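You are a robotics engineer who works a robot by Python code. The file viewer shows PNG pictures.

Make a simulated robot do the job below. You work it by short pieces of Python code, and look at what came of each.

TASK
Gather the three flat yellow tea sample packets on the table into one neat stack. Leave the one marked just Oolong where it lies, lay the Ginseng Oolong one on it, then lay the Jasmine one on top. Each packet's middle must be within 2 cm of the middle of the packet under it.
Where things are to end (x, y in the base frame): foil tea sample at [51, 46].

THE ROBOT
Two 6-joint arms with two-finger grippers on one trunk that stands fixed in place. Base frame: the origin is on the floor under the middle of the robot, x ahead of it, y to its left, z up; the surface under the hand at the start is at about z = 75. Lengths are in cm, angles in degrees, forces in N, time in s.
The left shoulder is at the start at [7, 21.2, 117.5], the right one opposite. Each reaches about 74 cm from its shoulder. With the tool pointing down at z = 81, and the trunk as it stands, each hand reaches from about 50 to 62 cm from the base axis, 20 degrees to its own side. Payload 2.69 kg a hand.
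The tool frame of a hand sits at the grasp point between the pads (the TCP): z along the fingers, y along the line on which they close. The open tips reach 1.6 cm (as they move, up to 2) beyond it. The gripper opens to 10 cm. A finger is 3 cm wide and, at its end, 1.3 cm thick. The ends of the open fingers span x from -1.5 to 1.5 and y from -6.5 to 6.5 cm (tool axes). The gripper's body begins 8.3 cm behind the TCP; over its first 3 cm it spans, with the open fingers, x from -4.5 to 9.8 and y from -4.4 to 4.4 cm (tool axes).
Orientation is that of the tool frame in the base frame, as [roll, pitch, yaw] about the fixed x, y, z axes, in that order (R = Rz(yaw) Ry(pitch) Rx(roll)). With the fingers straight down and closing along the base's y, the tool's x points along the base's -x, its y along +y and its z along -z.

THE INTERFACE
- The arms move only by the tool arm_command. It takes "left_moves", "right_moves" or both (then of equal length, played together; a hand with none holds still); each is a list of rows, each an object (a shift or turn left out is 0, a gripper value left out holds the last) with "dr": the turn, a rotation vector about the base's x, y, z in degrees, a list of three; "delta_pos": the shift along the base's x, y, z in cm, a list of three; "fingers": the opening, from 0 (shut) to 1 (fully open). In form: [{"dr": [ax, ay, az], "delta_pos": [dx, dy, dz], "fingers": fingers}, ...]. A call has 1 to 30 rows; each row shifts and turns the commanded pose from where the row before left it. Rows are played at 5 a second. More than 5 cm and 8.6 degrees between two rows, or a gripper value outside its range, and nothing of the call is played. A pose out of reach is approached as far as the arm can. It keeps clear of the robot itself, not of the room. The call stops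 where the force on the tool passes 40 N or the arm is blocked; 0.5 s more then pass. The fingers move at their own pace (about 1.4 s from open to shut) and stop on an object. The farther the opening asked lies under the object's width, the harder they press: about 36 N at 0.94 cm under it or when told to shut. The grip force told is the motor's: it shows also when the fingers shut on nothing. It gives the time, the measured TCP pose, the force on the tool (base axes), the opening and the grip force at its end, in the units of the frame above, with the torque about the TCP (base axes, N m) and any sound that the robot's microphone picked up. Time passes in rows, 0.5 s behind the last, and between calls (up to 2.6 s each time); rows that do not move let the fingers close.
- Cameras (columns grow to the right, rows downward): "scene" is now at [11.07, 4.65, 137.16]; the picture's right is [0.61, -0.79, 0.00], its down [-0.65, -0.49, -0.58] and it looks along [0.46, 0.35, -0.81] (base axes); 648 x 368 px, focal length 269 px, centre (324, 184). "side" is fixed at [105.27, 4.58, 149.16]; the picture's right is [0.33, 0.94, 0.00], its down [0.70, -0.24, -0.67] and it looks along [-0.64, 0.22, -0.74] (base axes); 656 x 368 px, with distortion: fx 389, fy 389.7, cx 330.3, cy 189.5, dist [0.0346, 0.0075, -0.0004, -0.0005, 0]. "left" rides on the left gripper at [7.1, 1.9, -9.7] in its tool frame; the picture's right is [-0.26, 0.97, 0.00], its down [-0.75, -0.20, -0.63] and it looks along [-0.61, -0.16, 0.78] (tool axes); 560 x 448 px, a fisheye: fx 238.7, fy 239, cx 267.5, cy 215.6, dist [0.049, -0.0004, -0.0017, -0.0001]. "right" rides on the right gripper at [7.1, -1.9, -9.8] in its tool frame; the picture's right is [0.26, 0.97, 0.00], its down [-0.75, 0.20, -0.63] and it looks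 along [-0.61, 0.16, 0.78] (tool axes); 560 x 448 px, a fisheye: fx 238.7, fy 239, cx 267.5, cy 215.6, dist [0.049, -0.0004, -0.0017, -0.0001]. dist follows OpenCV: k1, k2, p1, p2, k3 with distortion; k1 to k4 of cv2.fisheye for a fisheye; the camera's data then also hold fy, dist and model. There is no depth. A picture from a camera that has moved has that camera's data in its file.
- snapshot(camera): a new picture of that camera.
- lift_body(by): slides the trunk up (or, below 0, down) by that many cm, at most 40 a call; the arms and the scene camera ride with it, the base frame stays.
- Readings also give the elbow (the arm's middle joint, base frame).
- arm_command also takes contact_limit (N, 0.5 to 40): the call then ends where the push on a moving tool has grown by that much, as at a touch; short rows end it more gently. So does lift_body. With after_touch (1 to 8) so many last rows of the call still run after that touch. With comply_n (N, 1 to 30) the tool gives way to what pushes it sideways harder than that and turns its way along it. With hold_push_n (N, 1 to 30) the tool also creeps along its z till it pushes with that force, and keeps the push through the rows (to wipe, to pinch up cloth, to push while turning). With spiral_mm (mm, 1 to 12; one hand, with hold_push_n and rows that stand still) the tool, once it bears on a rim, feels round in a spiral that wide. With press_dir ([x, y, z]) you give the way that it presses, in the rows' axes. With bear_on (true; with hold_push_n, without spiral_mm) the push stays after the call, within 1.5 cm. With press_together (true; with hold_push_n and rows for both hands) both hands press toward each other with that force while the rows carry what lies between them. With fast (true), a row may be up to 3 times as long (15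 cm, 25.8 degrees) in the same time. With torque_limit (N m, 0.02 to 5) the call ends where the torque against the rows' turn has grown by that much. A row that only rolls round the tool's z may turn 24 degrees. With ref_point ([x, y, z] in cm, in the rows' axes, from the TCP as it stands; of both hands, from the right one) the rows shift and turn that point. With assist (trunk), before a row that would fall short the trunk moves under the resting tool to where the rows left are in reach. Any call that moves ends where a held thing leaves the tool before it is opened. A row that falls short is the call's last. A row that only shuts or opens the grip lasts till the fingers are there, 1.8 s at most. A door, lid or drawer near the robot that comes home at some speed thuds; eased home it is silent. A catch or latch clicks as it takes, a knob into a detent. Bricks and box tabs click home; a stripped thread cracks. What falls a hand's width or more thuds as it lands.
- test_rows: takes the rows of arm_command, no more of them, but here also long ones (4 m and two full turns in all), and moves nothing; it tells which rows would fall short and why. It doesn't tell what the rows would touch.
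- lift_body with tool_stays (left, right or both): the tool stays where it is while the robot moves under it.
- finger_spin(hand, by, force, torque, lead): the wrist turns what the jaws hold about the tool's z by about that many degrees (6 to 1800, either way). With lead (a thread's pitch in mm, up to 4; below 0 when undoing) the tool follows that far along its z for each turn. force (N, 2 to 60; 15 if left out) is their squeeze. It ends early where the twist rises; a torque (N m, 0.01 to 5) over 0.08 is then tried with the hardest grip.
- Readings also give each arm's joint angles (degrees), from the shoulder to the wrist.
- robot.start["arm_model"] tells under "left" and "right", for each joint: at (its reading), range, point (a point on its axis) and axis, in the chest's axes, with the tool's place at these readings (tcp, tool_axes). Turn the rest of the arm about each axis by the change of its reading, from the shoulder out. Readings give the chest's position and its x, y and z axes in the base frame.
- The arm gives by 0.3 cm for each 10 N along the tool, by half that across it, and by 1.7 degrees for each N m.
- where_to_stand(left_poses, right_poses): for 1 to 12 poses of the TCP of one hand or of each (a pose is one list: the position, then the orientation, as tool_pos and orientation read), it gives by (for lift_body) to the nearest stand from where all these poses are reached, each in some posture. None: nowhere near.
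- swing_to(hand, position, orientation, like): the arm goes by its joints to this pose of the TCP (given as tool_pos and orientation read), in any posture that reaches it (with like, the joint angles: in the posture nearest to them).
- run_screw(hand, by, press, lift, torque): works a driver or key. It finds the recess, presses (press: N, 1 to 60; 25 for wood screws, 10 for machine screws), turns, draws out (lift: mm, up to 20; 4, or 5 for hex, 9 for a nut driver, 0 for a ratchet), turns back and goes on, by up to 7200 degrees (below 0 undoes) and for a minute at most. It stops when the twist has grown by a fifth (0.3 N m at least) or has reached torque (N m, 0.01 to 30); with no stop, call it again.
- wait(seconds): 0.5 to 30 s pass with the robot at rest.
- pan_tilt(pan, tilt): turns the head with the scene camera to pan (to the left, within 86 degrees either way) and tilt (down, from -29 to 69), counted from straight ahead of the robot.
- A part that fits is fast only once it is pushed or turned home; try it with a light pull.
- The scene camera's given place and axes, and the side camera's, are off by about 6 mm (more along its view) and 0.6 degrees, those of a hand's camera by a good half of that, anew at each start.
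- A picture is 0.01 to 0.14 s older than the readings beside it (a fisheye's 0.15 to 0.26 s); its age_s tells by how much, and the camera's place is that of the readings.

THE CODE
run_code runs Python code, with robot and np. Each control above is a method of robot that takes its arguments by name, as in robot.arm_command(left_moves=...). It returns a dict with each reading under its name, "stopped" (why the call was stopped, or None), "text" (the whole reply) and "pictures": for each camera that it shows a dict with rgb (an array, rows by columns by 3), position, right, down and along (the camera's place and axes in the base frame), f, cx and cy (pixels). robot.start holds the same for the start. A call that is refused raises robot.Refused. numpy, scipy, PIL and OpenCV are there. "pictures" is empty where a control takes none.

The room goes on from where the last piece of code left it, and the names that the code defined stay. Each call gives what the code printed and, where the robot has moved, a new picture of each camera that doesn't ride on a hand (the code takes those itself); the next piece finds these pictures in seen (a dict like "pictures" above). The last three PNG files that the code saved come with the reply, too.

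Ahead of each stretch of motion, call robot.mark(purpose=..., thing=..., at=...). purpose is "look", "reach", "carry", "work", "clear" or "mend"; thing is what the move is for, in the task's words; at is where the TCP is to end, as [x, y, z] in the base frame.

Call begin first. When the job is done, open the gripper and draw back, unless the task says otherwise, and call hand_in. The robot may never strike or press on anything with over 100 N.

Request:
begin()

```text
The code runs in /workdir/runs/start0.
time_s: 0.0
left_tool_pos: [30.51, 38.36, 97.62]
left_orientation: [180.0, -0.1, 179.9]
left_ft_force: [0.1, -0.4, 0.2]
left_wrist_torque: [0.03, 0.02, 0.0]
left_grip_width: 10.0
left_grasp_force: 0.1
left_joint angles: [0.6, 90.9, 0.0, 112.1, -89.0, 90.2, -157.7]
left_elbow: [10.16, 50.09, 117.8]
right_tool_pos: [52.21, 7.55, 104.36]
right_orientation: [-180.0, -0.1, -179.9]
right_ft_force: [-0.2, -0.6, -0.6]
right_wrist_torque: [0.0, 0.0, 0.01]
right_grip_width: 10.01
right_grasp_force: 0.0
right_joint angles: [91.0, -6.8, 0.0, 27.9, -162.8, 110.7, -148.7]
right_elbow: [35.12, -8.65, 118.8]
trunk travel left (down, up): [-73.3, 20.7]
chest position: [0.02, 0.05, 117.49]
chest axes: [[1.0, -0.0002, -0.0002], [0.0002, 1.0, -0.0002], [0.0002, 0.0002, 1.0]]
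head pan, tilt: [37.4, 54.4]
at 0 s; pictures: scene, side
```

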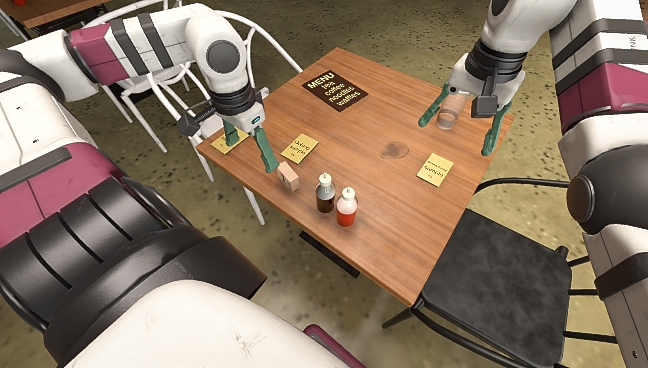

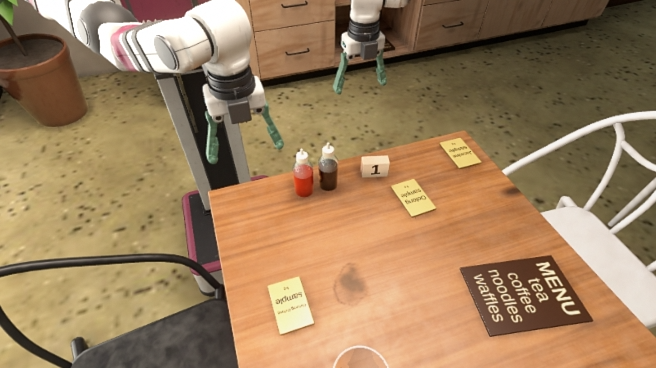

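```python
from PIL import Image
import cv2, json
print(robot.start.keys())
print(robot.start['arm_model'])
P={}
for c in ['scene','side','left','right']:
    r=robot.snapshot(camera=c)
    P[c]=r['pictures'][c]
    print(c,{k:v for k,v in P[c].items() if k!='rgb'})
def up(p,name,box=None,s=3):
    im=Image.fromarray(p['rgb'])
    if box: im=im.crop(box)
    im=im.resize((int(im.width*s),int(im.height*s)),Image.LANCZOS); im.save(name)
up(P['side'],'side.png',None,2.5)
up(P['left'],'left.png',None,2)
up(P['right'],'right.png',None,2)
```

```text
dict_keys(['stopped', 'text', 'time_s', 'left_tool_pos', 'left_orientation', 'left_ft_force', 'left_wrist_torque', 'left_grip_width', 'left_grasp_force', 'left_joint angles', 'left_elbow', 'right_tool_pos', 'right_orientation', 'right_ft_force', 'right_wrist_torque', 'right_grip_width', 'right_grasp_force', 'right_joint angles', 'right_elbow', 'trunk travel left (down, up)', 'chest position', 'chest axes', 'head pan, tilt', 'pictures', 'arm_model'])
{'left': {'at': [0.64, 90.87, 0.0, 112.14, -88.96, 90.23, -157.68], 'range': [[-66.0, 170.0], [-23.0, 147.0], [0.0, 0.0], [2.0, 144.0], [-164.0, 164.0], [-115.0, 115.0], [-172.0, 172.0]], 'point': [[6.98, 14.77, 0.01], [7.0, 21.2, 0.01], [7.03, 29.83, 0.15], [9.85, 49.95, 0.49], [17.86, 49.64, 0.57], [30.5, 38.29, 0.64], [30.5, 38.29, -4.86]], 'axis': [[0.0, -0.9553, -0.2957], [0.9999, -0.0033, 0.0108], [0.0, 0.0, 0.0], [0.0109, 0.0155, -0.9998], [-0.925, 0.38, -0.0042], [0.38, 0.925, 0.0003], [-0.0002, -0.0003, 1.0]], 'slides': [False, False, False, False, False, False, False], 'tcp': [30.5, 38.3, -19.86], 'tool_axes': [[-1.0, 0.0003, -0.0002], [0.0003, 1.0, 0.0003], [0.0002, 0.0003, -1.0]]}, 'right': {'at': [90.98, -6.79, 0.0, 27.89, -162.79, 110.73, -148.71], 'range': [[-66.0, 170.0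], [-23.0, 147.0], [0.0, 0.0], [2.0, 144.0], [-164.0, 164.0], [-115.0, 115.0], [-172.0, 172.0]], 'point': [[6.98, -14.83, 0.0], [8.88, -20.68, 1.85], [16.76, -17.29, 0.94], [35.11, -8.57, 1.46], [42.35, -5.12, 1.67], [52.19, 7.51, 7.34], [52.19, 7.51, 1.84]], 'axis': [[0.0, -0.9554, 0.2953], [0.0173, -0.2953, -0.9553], [0.0, 0.0, 0.0], [0.4063, -0.8709, 0.2765], [0.7993, 0.4854, 0.3541], [-0.5191, 0.8547, 0.0001], [0.0002, 0.0002, -1.0]], 'slides': [False, False, False, False, False, False, False], 'tcp': [52.19, 7.51, -13.16], 'tool_axes': [[-1.0, 0.0003, -0.0002], [0.0003, 1.0, 0.0002], [0.0002, 0.0002, -1.0]]}}
scene {'position': array([ 11.07,   4.65, 137.16]), 'right': array([ 6.071e-01, -7.946e-01,  1.000e-04]), 'down': array([-0.646 , -0.4936, -0.5823]), 'along': array([ 0.4628,  0.3535, -0.813 ]), 'f': 269.0, 'cx': 324.0, 'cy': 184.0, 'age_s': 0.095}
side {'position': array([105.27,   4.58, 149.16]), 'right': array([0.3274, 0.9449, 0.    ]), 'down': array([ 0.6994, -0.2423, -0.6724]), 'along': array([-0.6353,  0.2201, -0.7402]), 'f': 389.0, 'cx': 330.3, 'cy': 189.5, 'fy': 389.7, 'dist': array([ 0.0346,  0.0075, -0.0004, -0.0005,  0.    ]), 'model': 'radial', 'age_s': 0.089}
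left {'position': array([ 23.37,  40.36, 107.24]), 'right': array([ 2.585e-01,  9.660e-01, -1.000e-04]), 'down': array([ 0.7501, -0.2008,  0.6301]), 'along': array([ 0.6087, -0.1629, -0.7766]), 'f': 238.7, 'cx': 267.5, 'cy': 215.6, 'fy': 239.0, 'dist': array([ 0.049 , -0.0004, -0.0017, -0.0001]), 'model': 'fisheye', 'age_s': 0.22}
right {'position': array([ 45.23,   5.64, 114.  ]), 'right': array([-0.256 ,  0.9667, -0.001 ]), 'down': array([0.7505, 0.1994, 0.63  ]), 'along': array([ 0.6092,  0.1606, -0.7766]), 'f': 238.7, 'cx': 267.5, 'cy': 215.6, 'fy': 239.0, 'dist': array([ 0.049 , -0.0004, -0.0017, -0.0001]), 'model': 'fisheye', 'age_s': 0.237}
at 0 s; pictures: side.png, left.png, right.png
```

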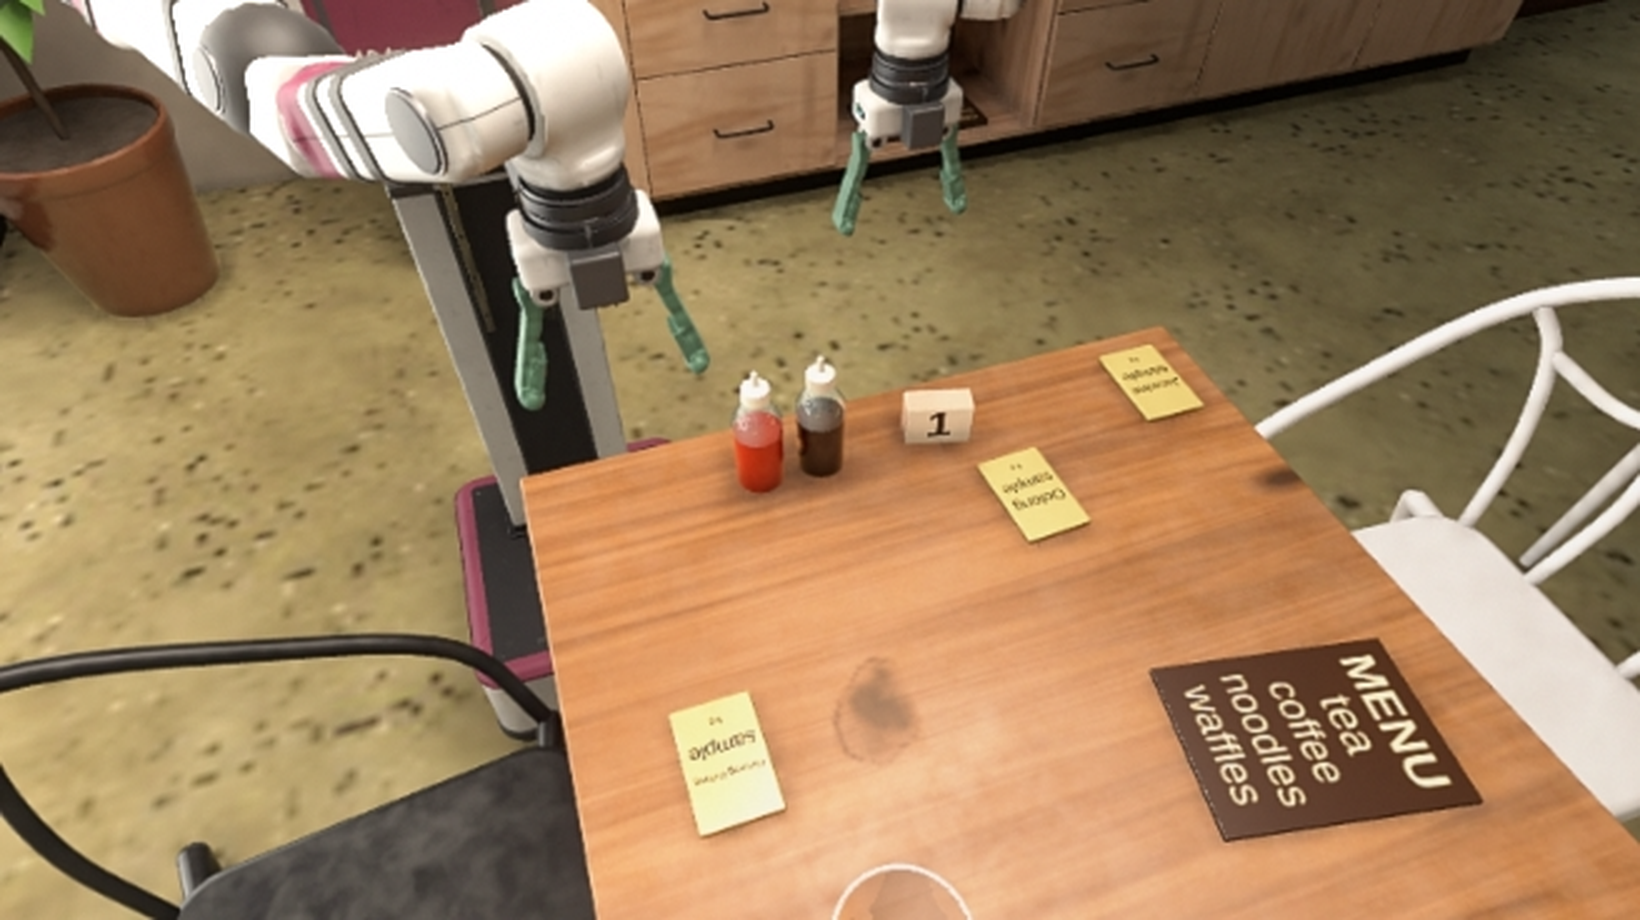

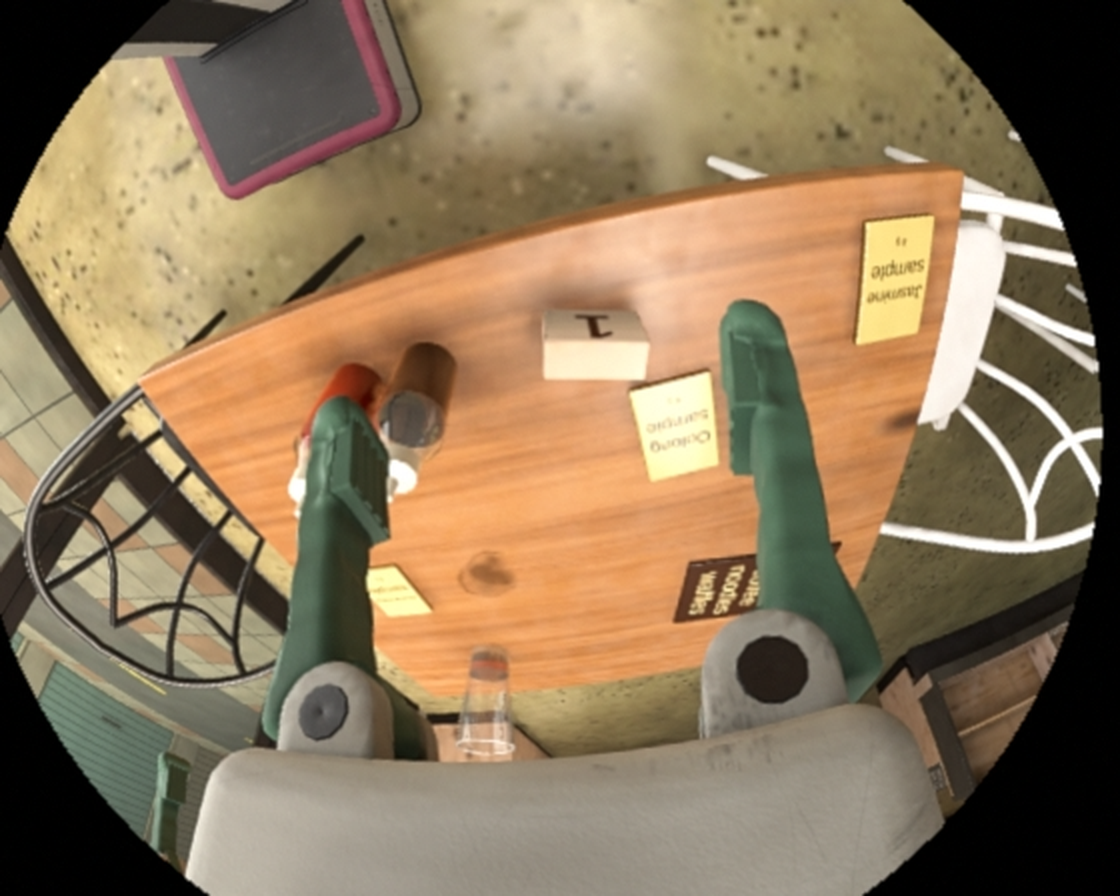

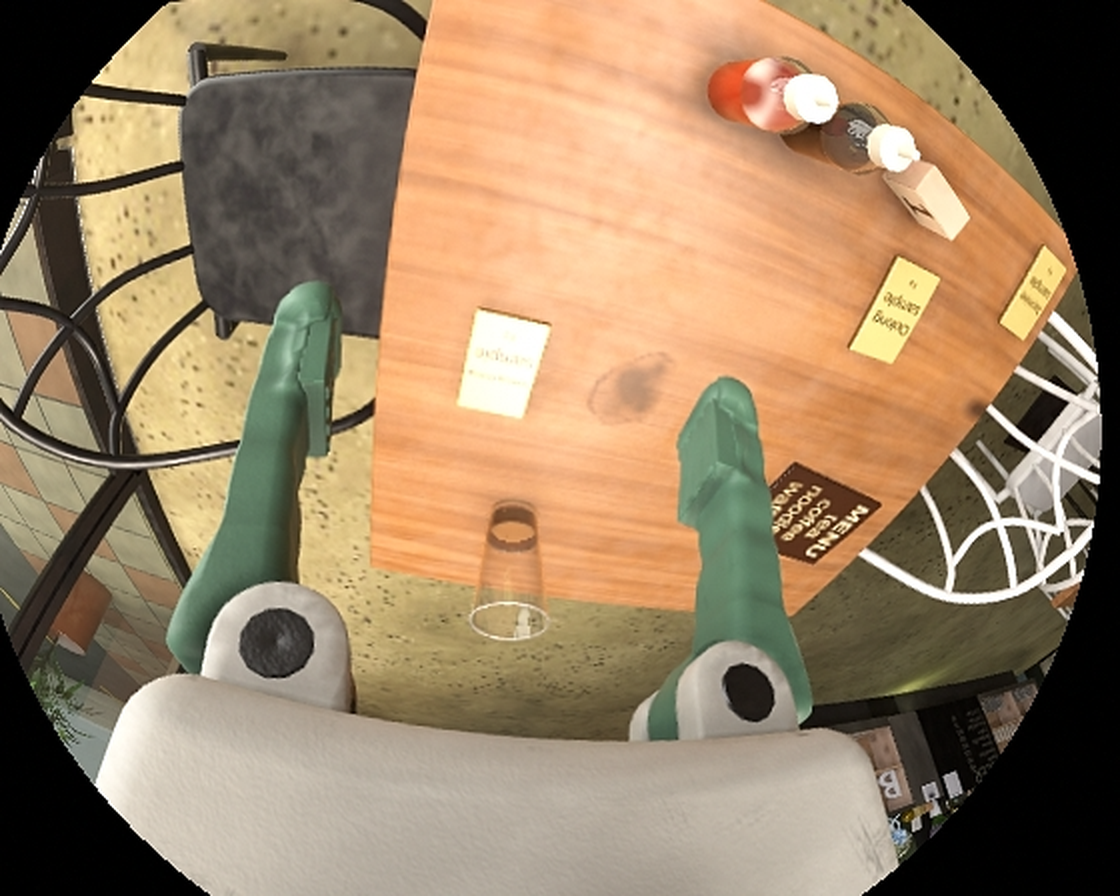

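```python
def ray(p,u,v):
    fx=p['f'];fy=p.get('fy',fx)
    K=np.array([[fx,0,p['cx']],[0,fy,p['cy']],[0,0,1.]])
    pt=np.array([[[u,v]]],float)
    m=p.get('model')
    if m=='fisheye': x,y=cv2.fisheye.undistortPoints(pt,K,np.array(p['dist']))[0,0]
    elif m=='radial': x,y=cv2.undistortPoints(pt,K,np.array(p['dist']))[0,0]
    else: x,y=(u-p['cx'])/fx,(v-p['cy'])/fy
    d=x*p['right']+y*p['down']+p['along']
    return d/np.linalg.norm(d)
def onz(p,u,v,z=75):
    d=ray(p,u,v); return p['position']+d*(z-p['position'][2])/d[2]
def proj(p,X):
    X=np.atleast_2d(np.array(X,float))-p['position']
    c=np.stack([X@p['right'],X@p['down'],X@p['along']],1)
    fx=p['f'];fy=p.get('fy',fx)
    m=p.get('model')
    if m=='fisheye':
        r=np.hypot(c[:,0],c[:,1]); th=np.arctan2(r,c[:,2]);k=p['dist']
        td=th*(1+k[0]*th**2+k[1]*th**4+k[2]*th**6+k[3]*th**8)
        x=c[:,0]/r*td;y=c[:,1]/r*td
    else:
        x=c[:,0]/c[:,2];y=c[:,1]/c[:,2]
        if m=='radial':
            k1,k2,p1,p2,k3=p['dist'];r2=x*x+y*y;f=1+k1*r2+k2*r2**2+k3*r2**3
            x,y=x*f+2*p1*x*y+p2*(r2+2*x*x),y*f+p1*(r2+2*y*y)+2*p2*x*y
    return np.stack([x*fx+p['cx'],y*fy+p['cy']],1)
def tri(obs):
    A=np.zeros((3,3));b=np.zeros(3)
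    for p,u,v in obs:
        d=ray(p,u,v);M=np.eye(3)-np.outer(d,d);A+=M;b+=M@p['position']
    X=np.linalg.solve(A,b)
    return X,[float(np.linalg.norm(np.cross(X-p['position'],ray(p,u,v)))) for p,u,v in obs]
def ortho(p,cx,cy,half=10,z=75,s=25):
    # image up = +x, left = +y
    n=int(2*half*s); g=(np.arange(n)+.5)/s-half
    Y,X=np.meshgrid(cy-g,cx-g)
    uv=proj(p,np.stack([X.ravel(),Y.ravel(),np.full(X.size,z)],1)).astype(np.float32)
    return cv2.remap(p['rgb'],uv[:,0].reshape(n,n),uv[:,1].reshape(n,n),cv2.INTER_CUBIC)
def grid(im,cx,cy,half,s,step=2):
    im=im.copy()
    for x in range(int(np.ceil(cx-half)),int(cx+half)+1):
        if x%step: continue
        r=int((cx+half-x)*s); cv2.line(im,(0,r),(12,r),(0,0,255),1); cv2.putText(im,str(x),(12,r+4),0,0.4,(0,0,255),1)
    for y in range(int(np.ceil(cy-half)),int(cy+half)+1):
        if y%step: continue
        c=int((cy+half-y)*s); cv2.line(im,(c,0),(c,12),(0,0,255),1); cv2.putText(im,str(y),(c-8,24),0,0.4,(0,0,255),1)
    return im
for n,uv in dict(g=(290.5,305),o=(413,197.5),j=(460,153)).items():
    print(n,onz(P['side'],*uv))
for n,uv in dict(g=(435,170),o=(300,149),j=(229,140)).items():
    print(n,onz(P['scene'],*uv))
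for n,uv in dict(g=(252,181),o=(447,155),j=(516,146)).items():
    print(n,onz(P['right'],*uv))
for n,uv in dict(o=(338,212),j=(447,140)).items():
    print(n,onz(P['left'],*uv))
up(P['scene'],'scene.png',(160,20,540,320),4)
```

```text
g [68.77357027  8.70359294 75.        ]
o [51.03342005 45.47232694 75.        ]
j [40.49483979 65.50063967 75.        ]
g [70.39312332  8.72482891 75.        ]
o [52.61036175 45.84718224 75.        ]
j [41.73150676 66.55619019 75.        ]
g [68.42659005  8.70731952 75.        ]
o [50.84267272 45.29063681 75.        ]
j [40.14769295 65.26235789 75.        ]
o [51.0611765  45.80511758 75.        ]
j [40.85403711 66.11310751 75.        ]
at 0 s; pictures: scene.png
```

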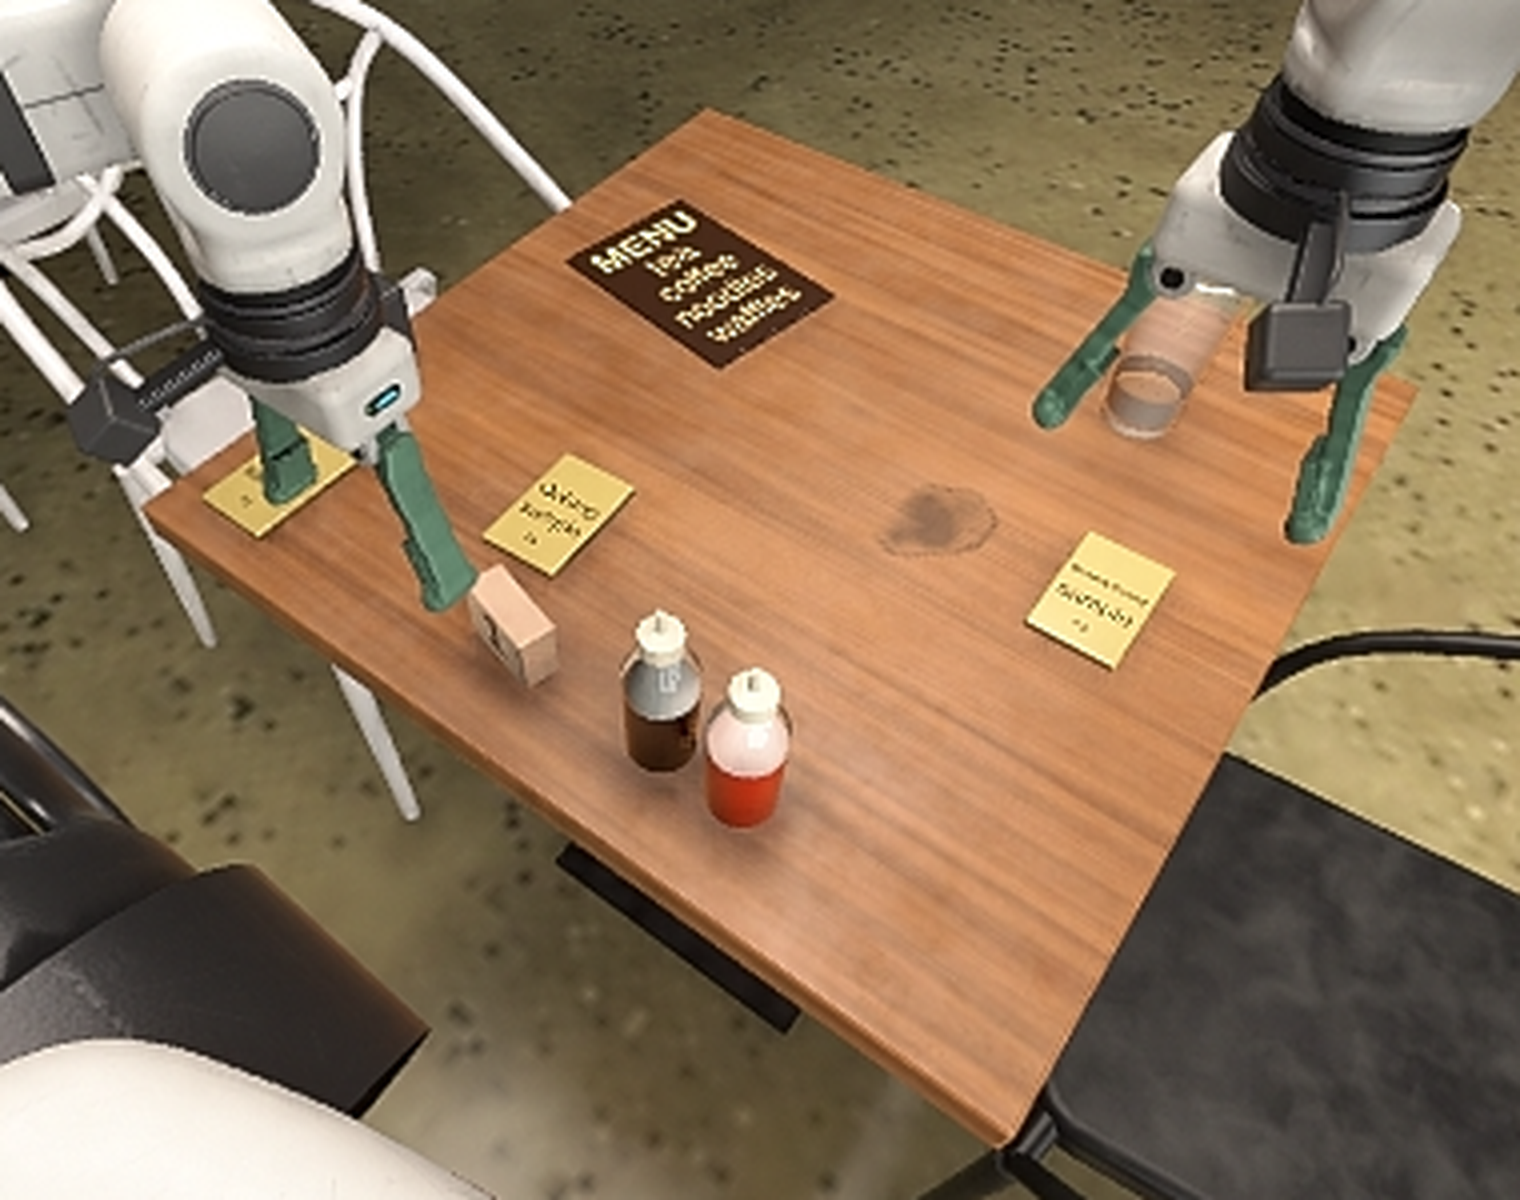

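```python
C=dict(g=(68.6,8.7),o=(51,45.6),j=(40.5,65.7))
rows=[]
for n,(x,y) in C.items():
    rows.append(np.hstack([grid(ortho(P[c],x,y,9,75.2,25),x,y,9,25) for c in ['scene','side','left','right']]))
Image.fromarray(np.vstack(rows)).save('o.png')
up(P['left'],'l.png',(290,90,490,260),6)
```

```text
at 0 s; pictures: o.png, l.png
```

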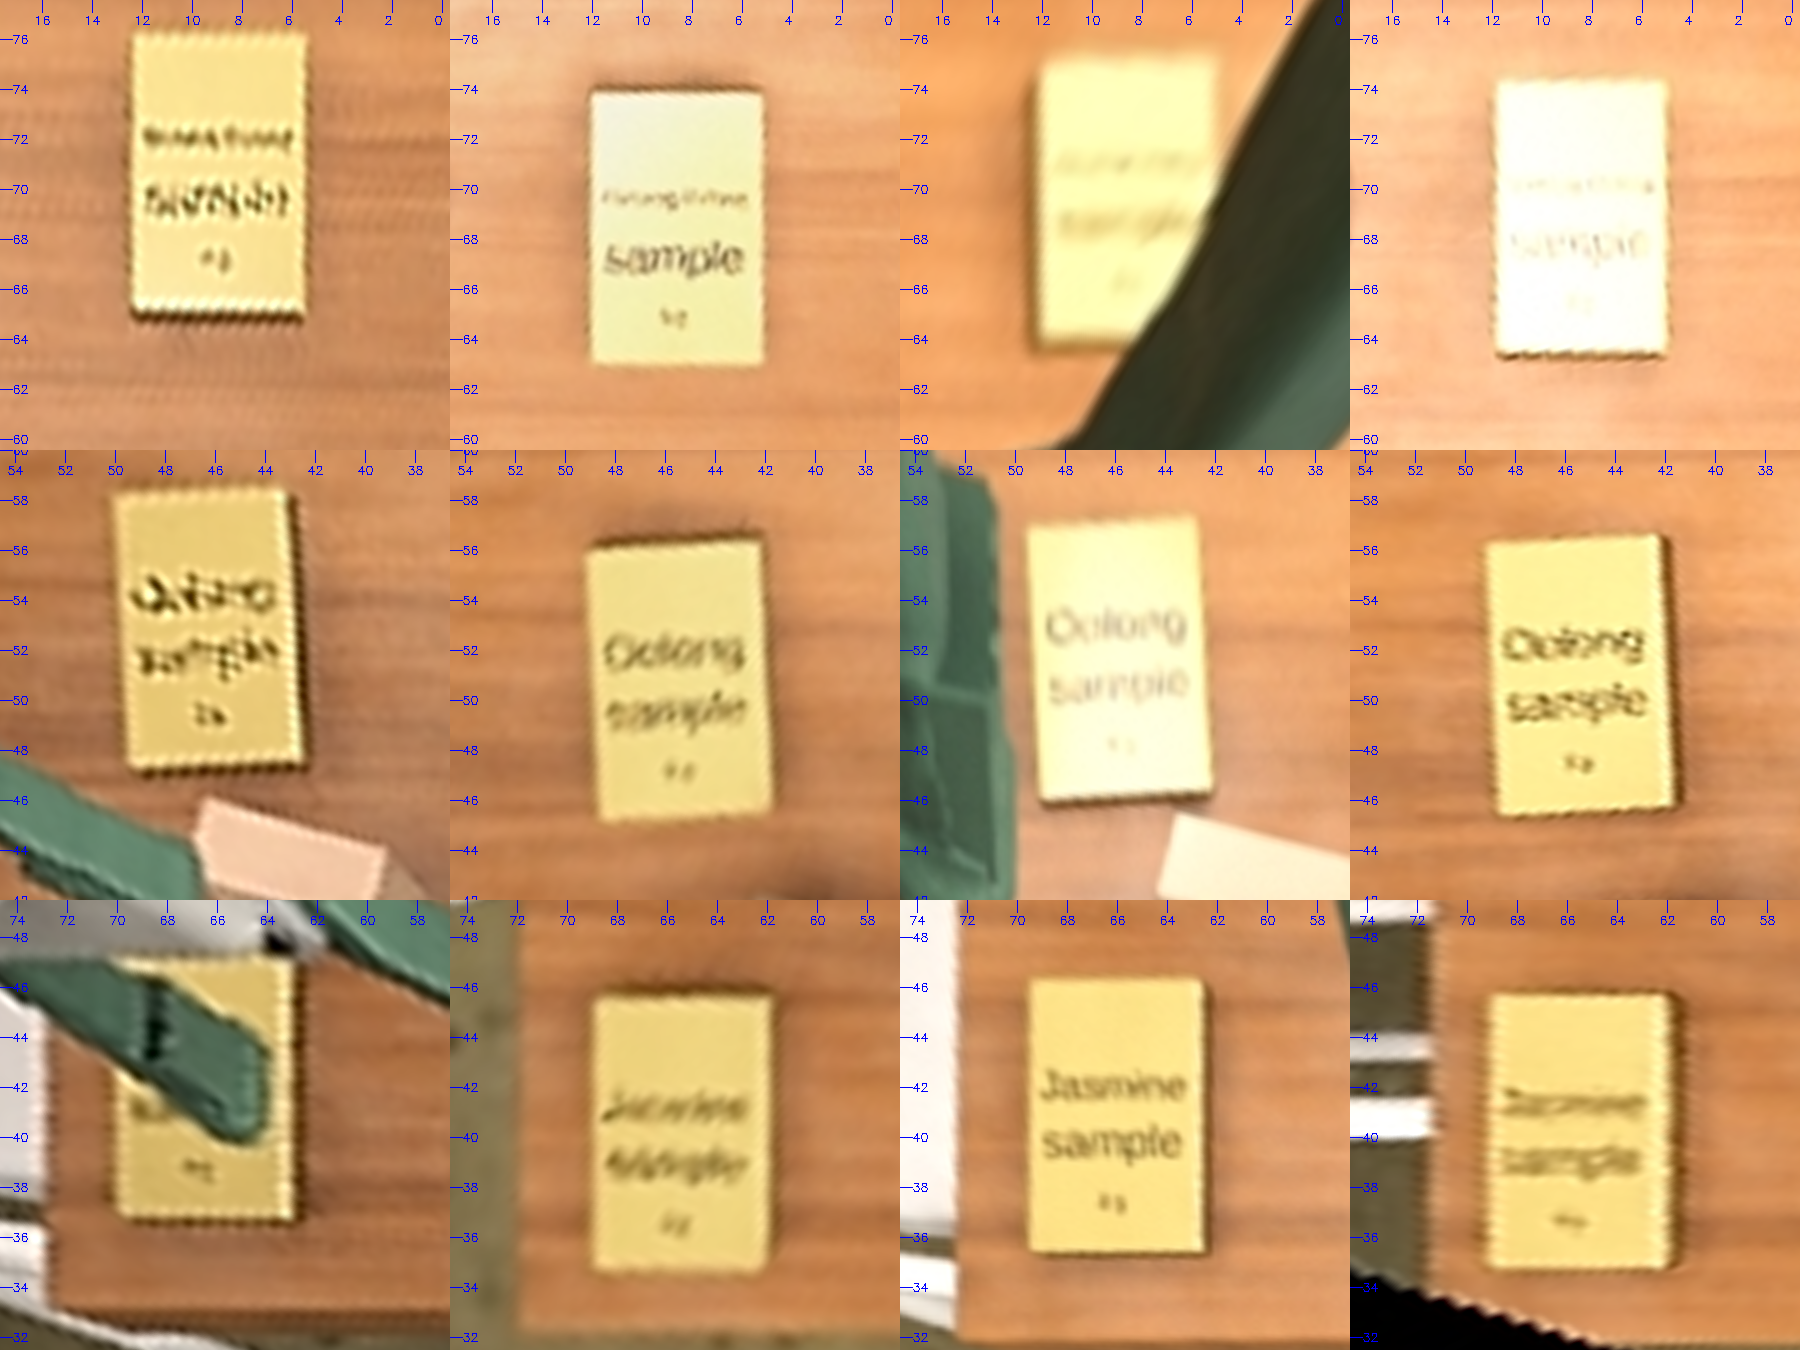

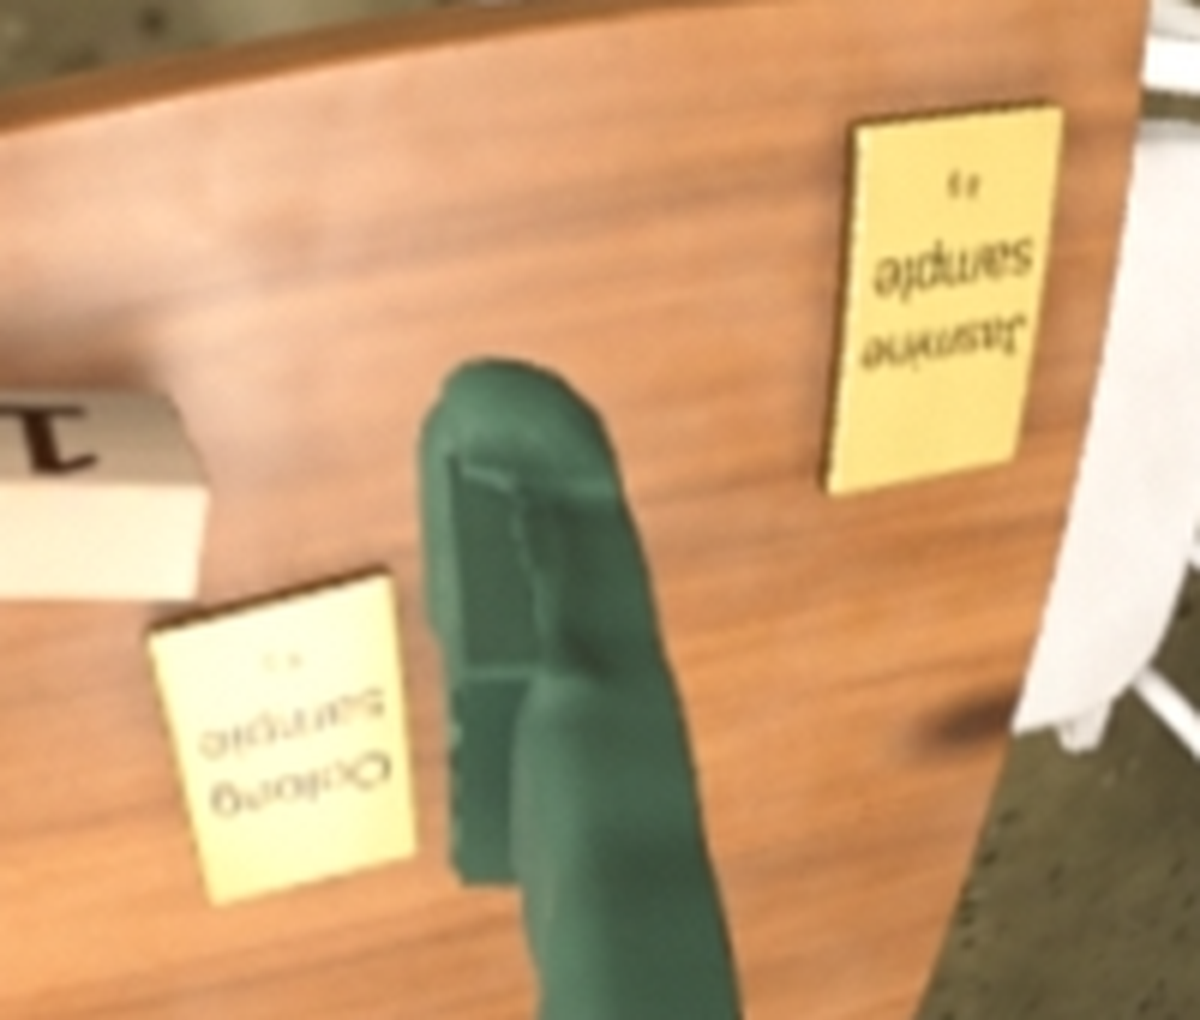

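```python
np.set_printoptions(precision=2,suppress=True)
S,Sd,L,Rr=P['scene'],P['side'],P['left'],P['right']
sc=lambda u,v:(S,160+u/4-.5,20+v/4-.5)
sd=lambda u,v:(Sd,u/2.5-.5,v/2.5-.5)
lf=lambda u,v:(L,u/2-.5,v/2-.5)
rt=lambda u,v:(Rr,u/2-.5,v/2-.5)
print('red tip',tri([sc(755,672),sd(755,374),rt(828,102)]))
print('dark tip',tri([sc(660,613),sd(820,357),rt(912,155)]))
print('block top',tri([sc(500,566),sd(974,405),lf(645,380)]),tri([sc(555,625),sd(905,412),lf(544,378)]))
print('table corners',onz(*sd(522,480)),onz(*sd(1163,326)),onz(*rt(370,566)),onz(*rt(790,615)))
print('glass',onz(*rt(513,520)),onz(*sc(1140,408)),tri([rt(508,621),lf(485,747)]))
from scipy.spatial.transform import Rotation as Ro
def Rtool(lean,yaw=0,side=0):
    # lean>0: fingers point forward (+x) ; yaw about base z
    R0=np.diag([-1.,1,-1])
    return Ro.from_euler('z',yaw,degrees=True).as_matrix()@Ro.from_euler('x',side,degrees=True).as_matrix()@Ro.from_euler('y',-lean,degrees=True).as_matrix()@R0
def rpy(R): return Ro.from_matrix(R).as_euler('xyz',degrees=True)
print(rpy(Rtool(0)),Rtool(30)[:,2])
for hand in ['left','right']:
  for lean in [0,20,30,40,50,60]:
    try:
        r=robot.where_to_stand(**{hand+'_poses':[[68,8.6,76.8]+list(rpy(Rtool(lean)))]})
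        print(hand,lean,r['text'])
    except Exception as e: print(e)
up(P['side'],'a.png',(190,80,300,175),10)
up(P['right'],'b.png',(80,120,420,360),4)
up(P['scene'],'c.png',(405,60,525,165),10)
```

```text
red tip (array([40.19, 20.07, 89.62]), [0.567106467377239, 0.10673687208024224, 0.6434567143984661])
dark tip (array([40.12, 26.42, 89.76]), [0.6245578501852035, 0.040968079628238445, 0.6552863110072112])
block top (array([42.3 , 42.63, 80.51]), [0.5351088838920084, 0.3523640899207693, 0.5502142130639899]) (array([40.67, 36.01, 80.31]), [0.6999343059910407, 0.6240388630436742, 0.6057037176912043])
table corners [32.08 -3.03 75.  ] [32.13 72.23 75.  ] [106.55  -3.41  75.  ] [105.93  70.5   75.  ]
glass [90.22 14.54 75.  ] [92.23 14.95 75.  ] (array([90.7 , 14.68, 89.27]), [0.3290022784546059, 0.32900227845460994])
[180.   0. 180.] [ 0.5   0.   -0.87]
left 0 by: None
left 20 by: None
left 30 by: None
left 40 by: None
left 50 by: -10.0
left 60 by: -10.0
right 0 by: None
right 20 by: None
right 30 by: None
right 40 by: None
right 50 by: None
right 60 by: -30.0
at 0 s; pictures: scene, side, a.png, b.png, c.png
```

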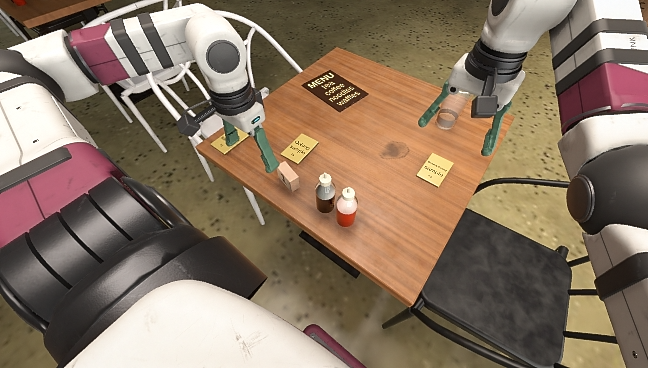

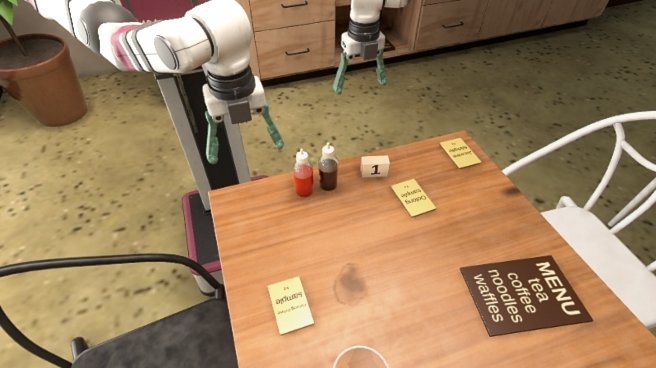

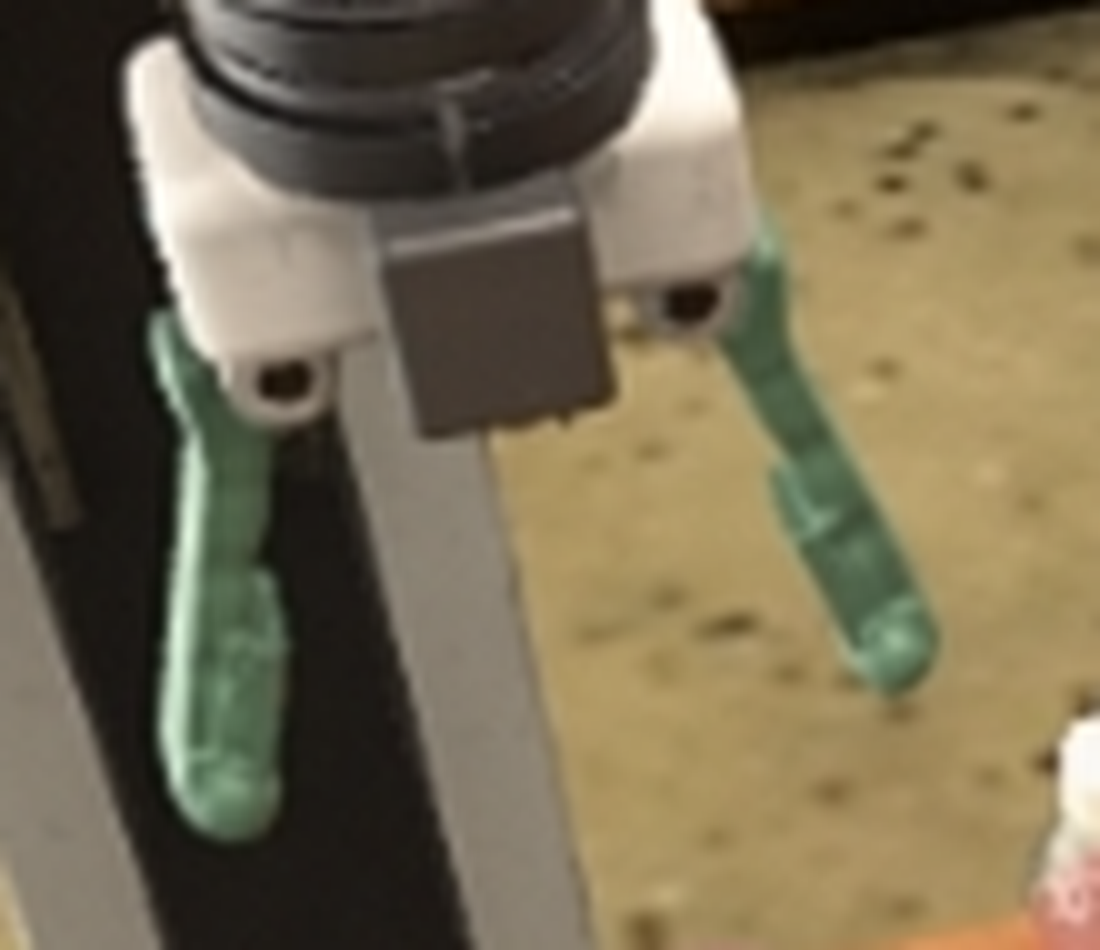

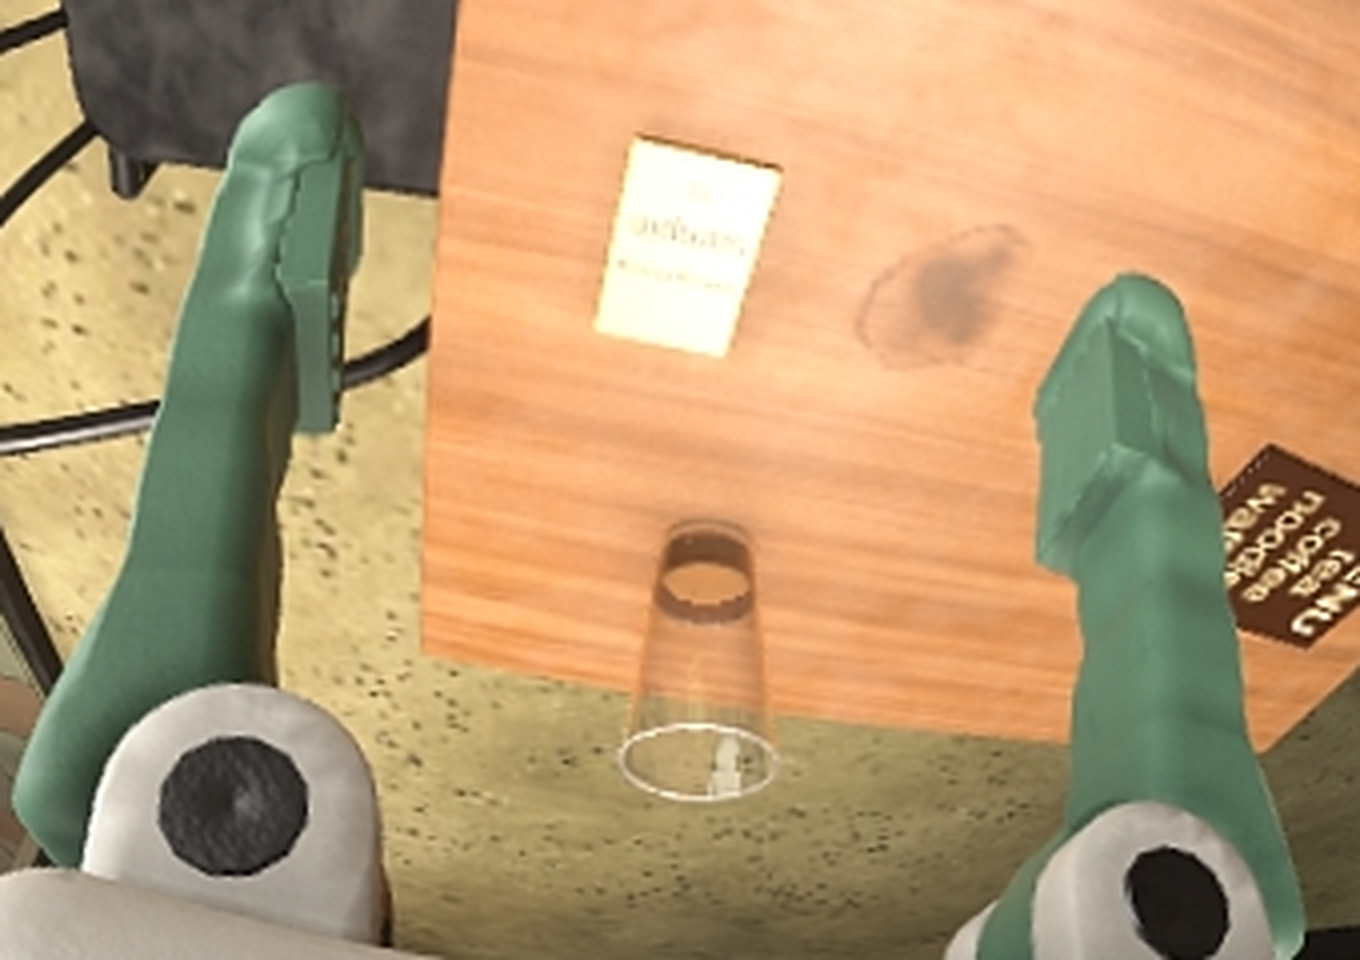

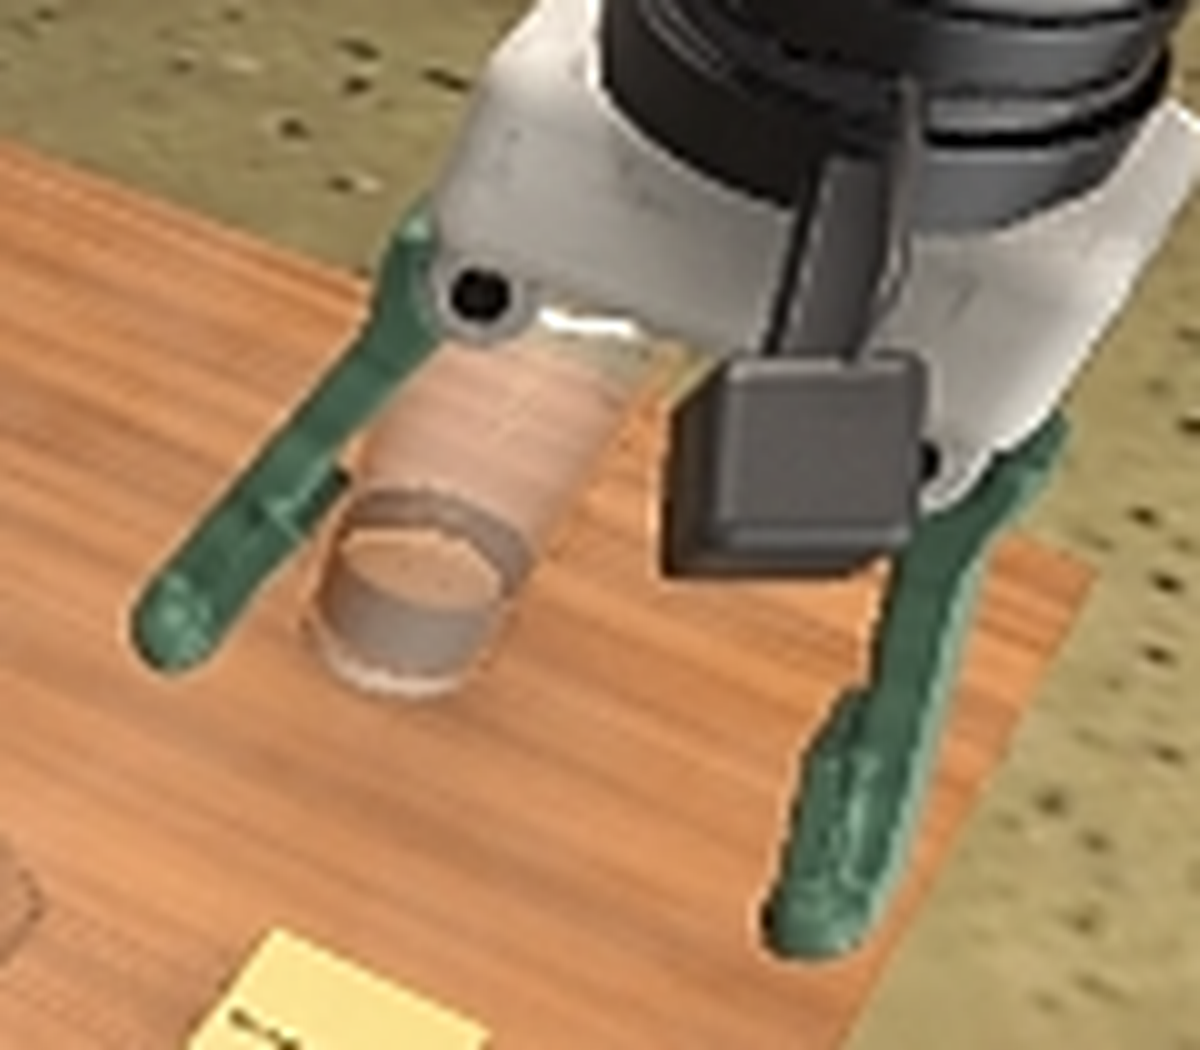

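```python
from scipy.optimize import least_squares
AM=robot.start['arm_model']
def fk(hand,q,cz=117.49):
    m=AM[hand];T=np.eye(4);pts=[]
    for i in range(7):
        p=np.array(m['point'][i]);a=np.array(m['axis'][i])
        pts.append((T@np.r_[p,1])[:3])
        if i==2: continue
        R=Ro.from_rotvec(a/np.linalg.norm(a)*np.radians(q[i]-m['at'][i])).as_matrix()
        M=np.eye(4);M[:3,:3]=R;M[:3,3]=p-R@p;T=T@M
    o=np.array([.02,.05,cz])
    return (T@np.r_[m['tcp'],1])[:3]+o,T[:3,:3]@np.array(m['tool_axes']).T,np.array(pts)+o
idx=[0,1,3,4,5,6]
def ik(hand,p,R,cz,q0):
    rg=np.array(AM[hand]['range'])[idx]
    def f(x):
        q=np.zeros(7);q[idx]=x
        a,B,_=fk(hand,q,cz)
        return np.r_[a-p,20*Ro.from_matrix(B@R.T).as_rotvec()]
    s=least_squares(f,np.clip(np.array(q0)[idx],rg[:,0]+.01,rg[:,1]-.01),bounds=(rg[:,0],rg[:,1]),max_nfev=60)
    q=np.zeros(7);q[idx]=s.x
    return q,np.linalg.norm(s.fun)
def allik(hand,p,R,cz,n=10):
    rg=np.array(AM[hand]['range']);rs=np.random.RandomState(0);out=[]
    for k in range(n):
        q0=rg[:,0]+rs.rand(7)*(rg[:,1]-rg[:,0]) if k else AM[hand]['at']
        q,e=ik(hand,np.array(p,float),R,cz,q0)
        if e<.05 and not any(np.abs(q-o).max()<2 for o in out): out.append(q)
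    return out
import time;t=time.time()
for lean in [25,35,45]:
  for dz in [-5,-10,-15,-20]:
    R=Rtool(lean);p=np.array([68,8.5,75.6])-1.3*R[:,2]
    for q in allik('left',p,R,117.49+dz,6):
        pts=fk('left',q,117.49+dz)[2]
        print(lean,dz,q,'elbow',pts[3],'wrist',pts[5])
print(time.time()-t)
```

```text
25 -15 [ 70.58  -5.68   0.    30.8   -1.18 -73.37  23.61] elbow [34.71 12.04 94.48] wrist [58.79  8.49 95.36]
25 -20 [ 72.88  -4.51   0.    38.06   0.31 -82.76  23.06] elbow [35.17 12.25 90.65] wrist [58.79  8.49 95.36]
35 -5 [ 59.91  -9.25   0.    21.64 -14.41 -45.89  30.67] elbow [32.32 11.85 99.57] wrist [55.5   8.49 93.46]
35 -10 [ 56.54  -9.49   0.    41.16 -12.58 -61.82  25.22] elbow [31.55 12.18 93.16] wrist [55.5   8.49 93.46]
35 -15 [ 58.12  -9.03   0.    50.55 -10.91 -72.44  23.03] elbow [31.99 12.19 88.82] wrist [55.5   8.49 93.46]
35 -20 [ 61.73  -7.97   0.    55.98  -8.91 -81.1   22.12] elbow [32.92 12.21 85.39] wrist [55.5   8.49 93.46]
45 -5 [ 48.4  -11.5    0.    35.83 -25.85 -40.95  33.49] elbow [29.13 12.22 95.  ] wrist [52.59  8.49 91.02]
45 -10 [ 47.51 -12.21   0.    50.72 -21.6  -53.97  26.07] elbow [28.75 11.99 89.69] wrist [52.59  8.49 91.02]
45 -15 [ 49.54 -12.17   0.    59.81 -19.18 -64.44  22.54] elbow [29.32 11.78 85.44] wrist [52.59  8.49 91.02]
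45 -20 [ 53.33 -11.42   0.    65.66 -17.05 -73.55  20.81] elbow [30.43 11.68 81.87] wrist [52.59  8.49 91.02]
1.638566017150879
at 0 s; pictures: none, as the robot has not moved
```

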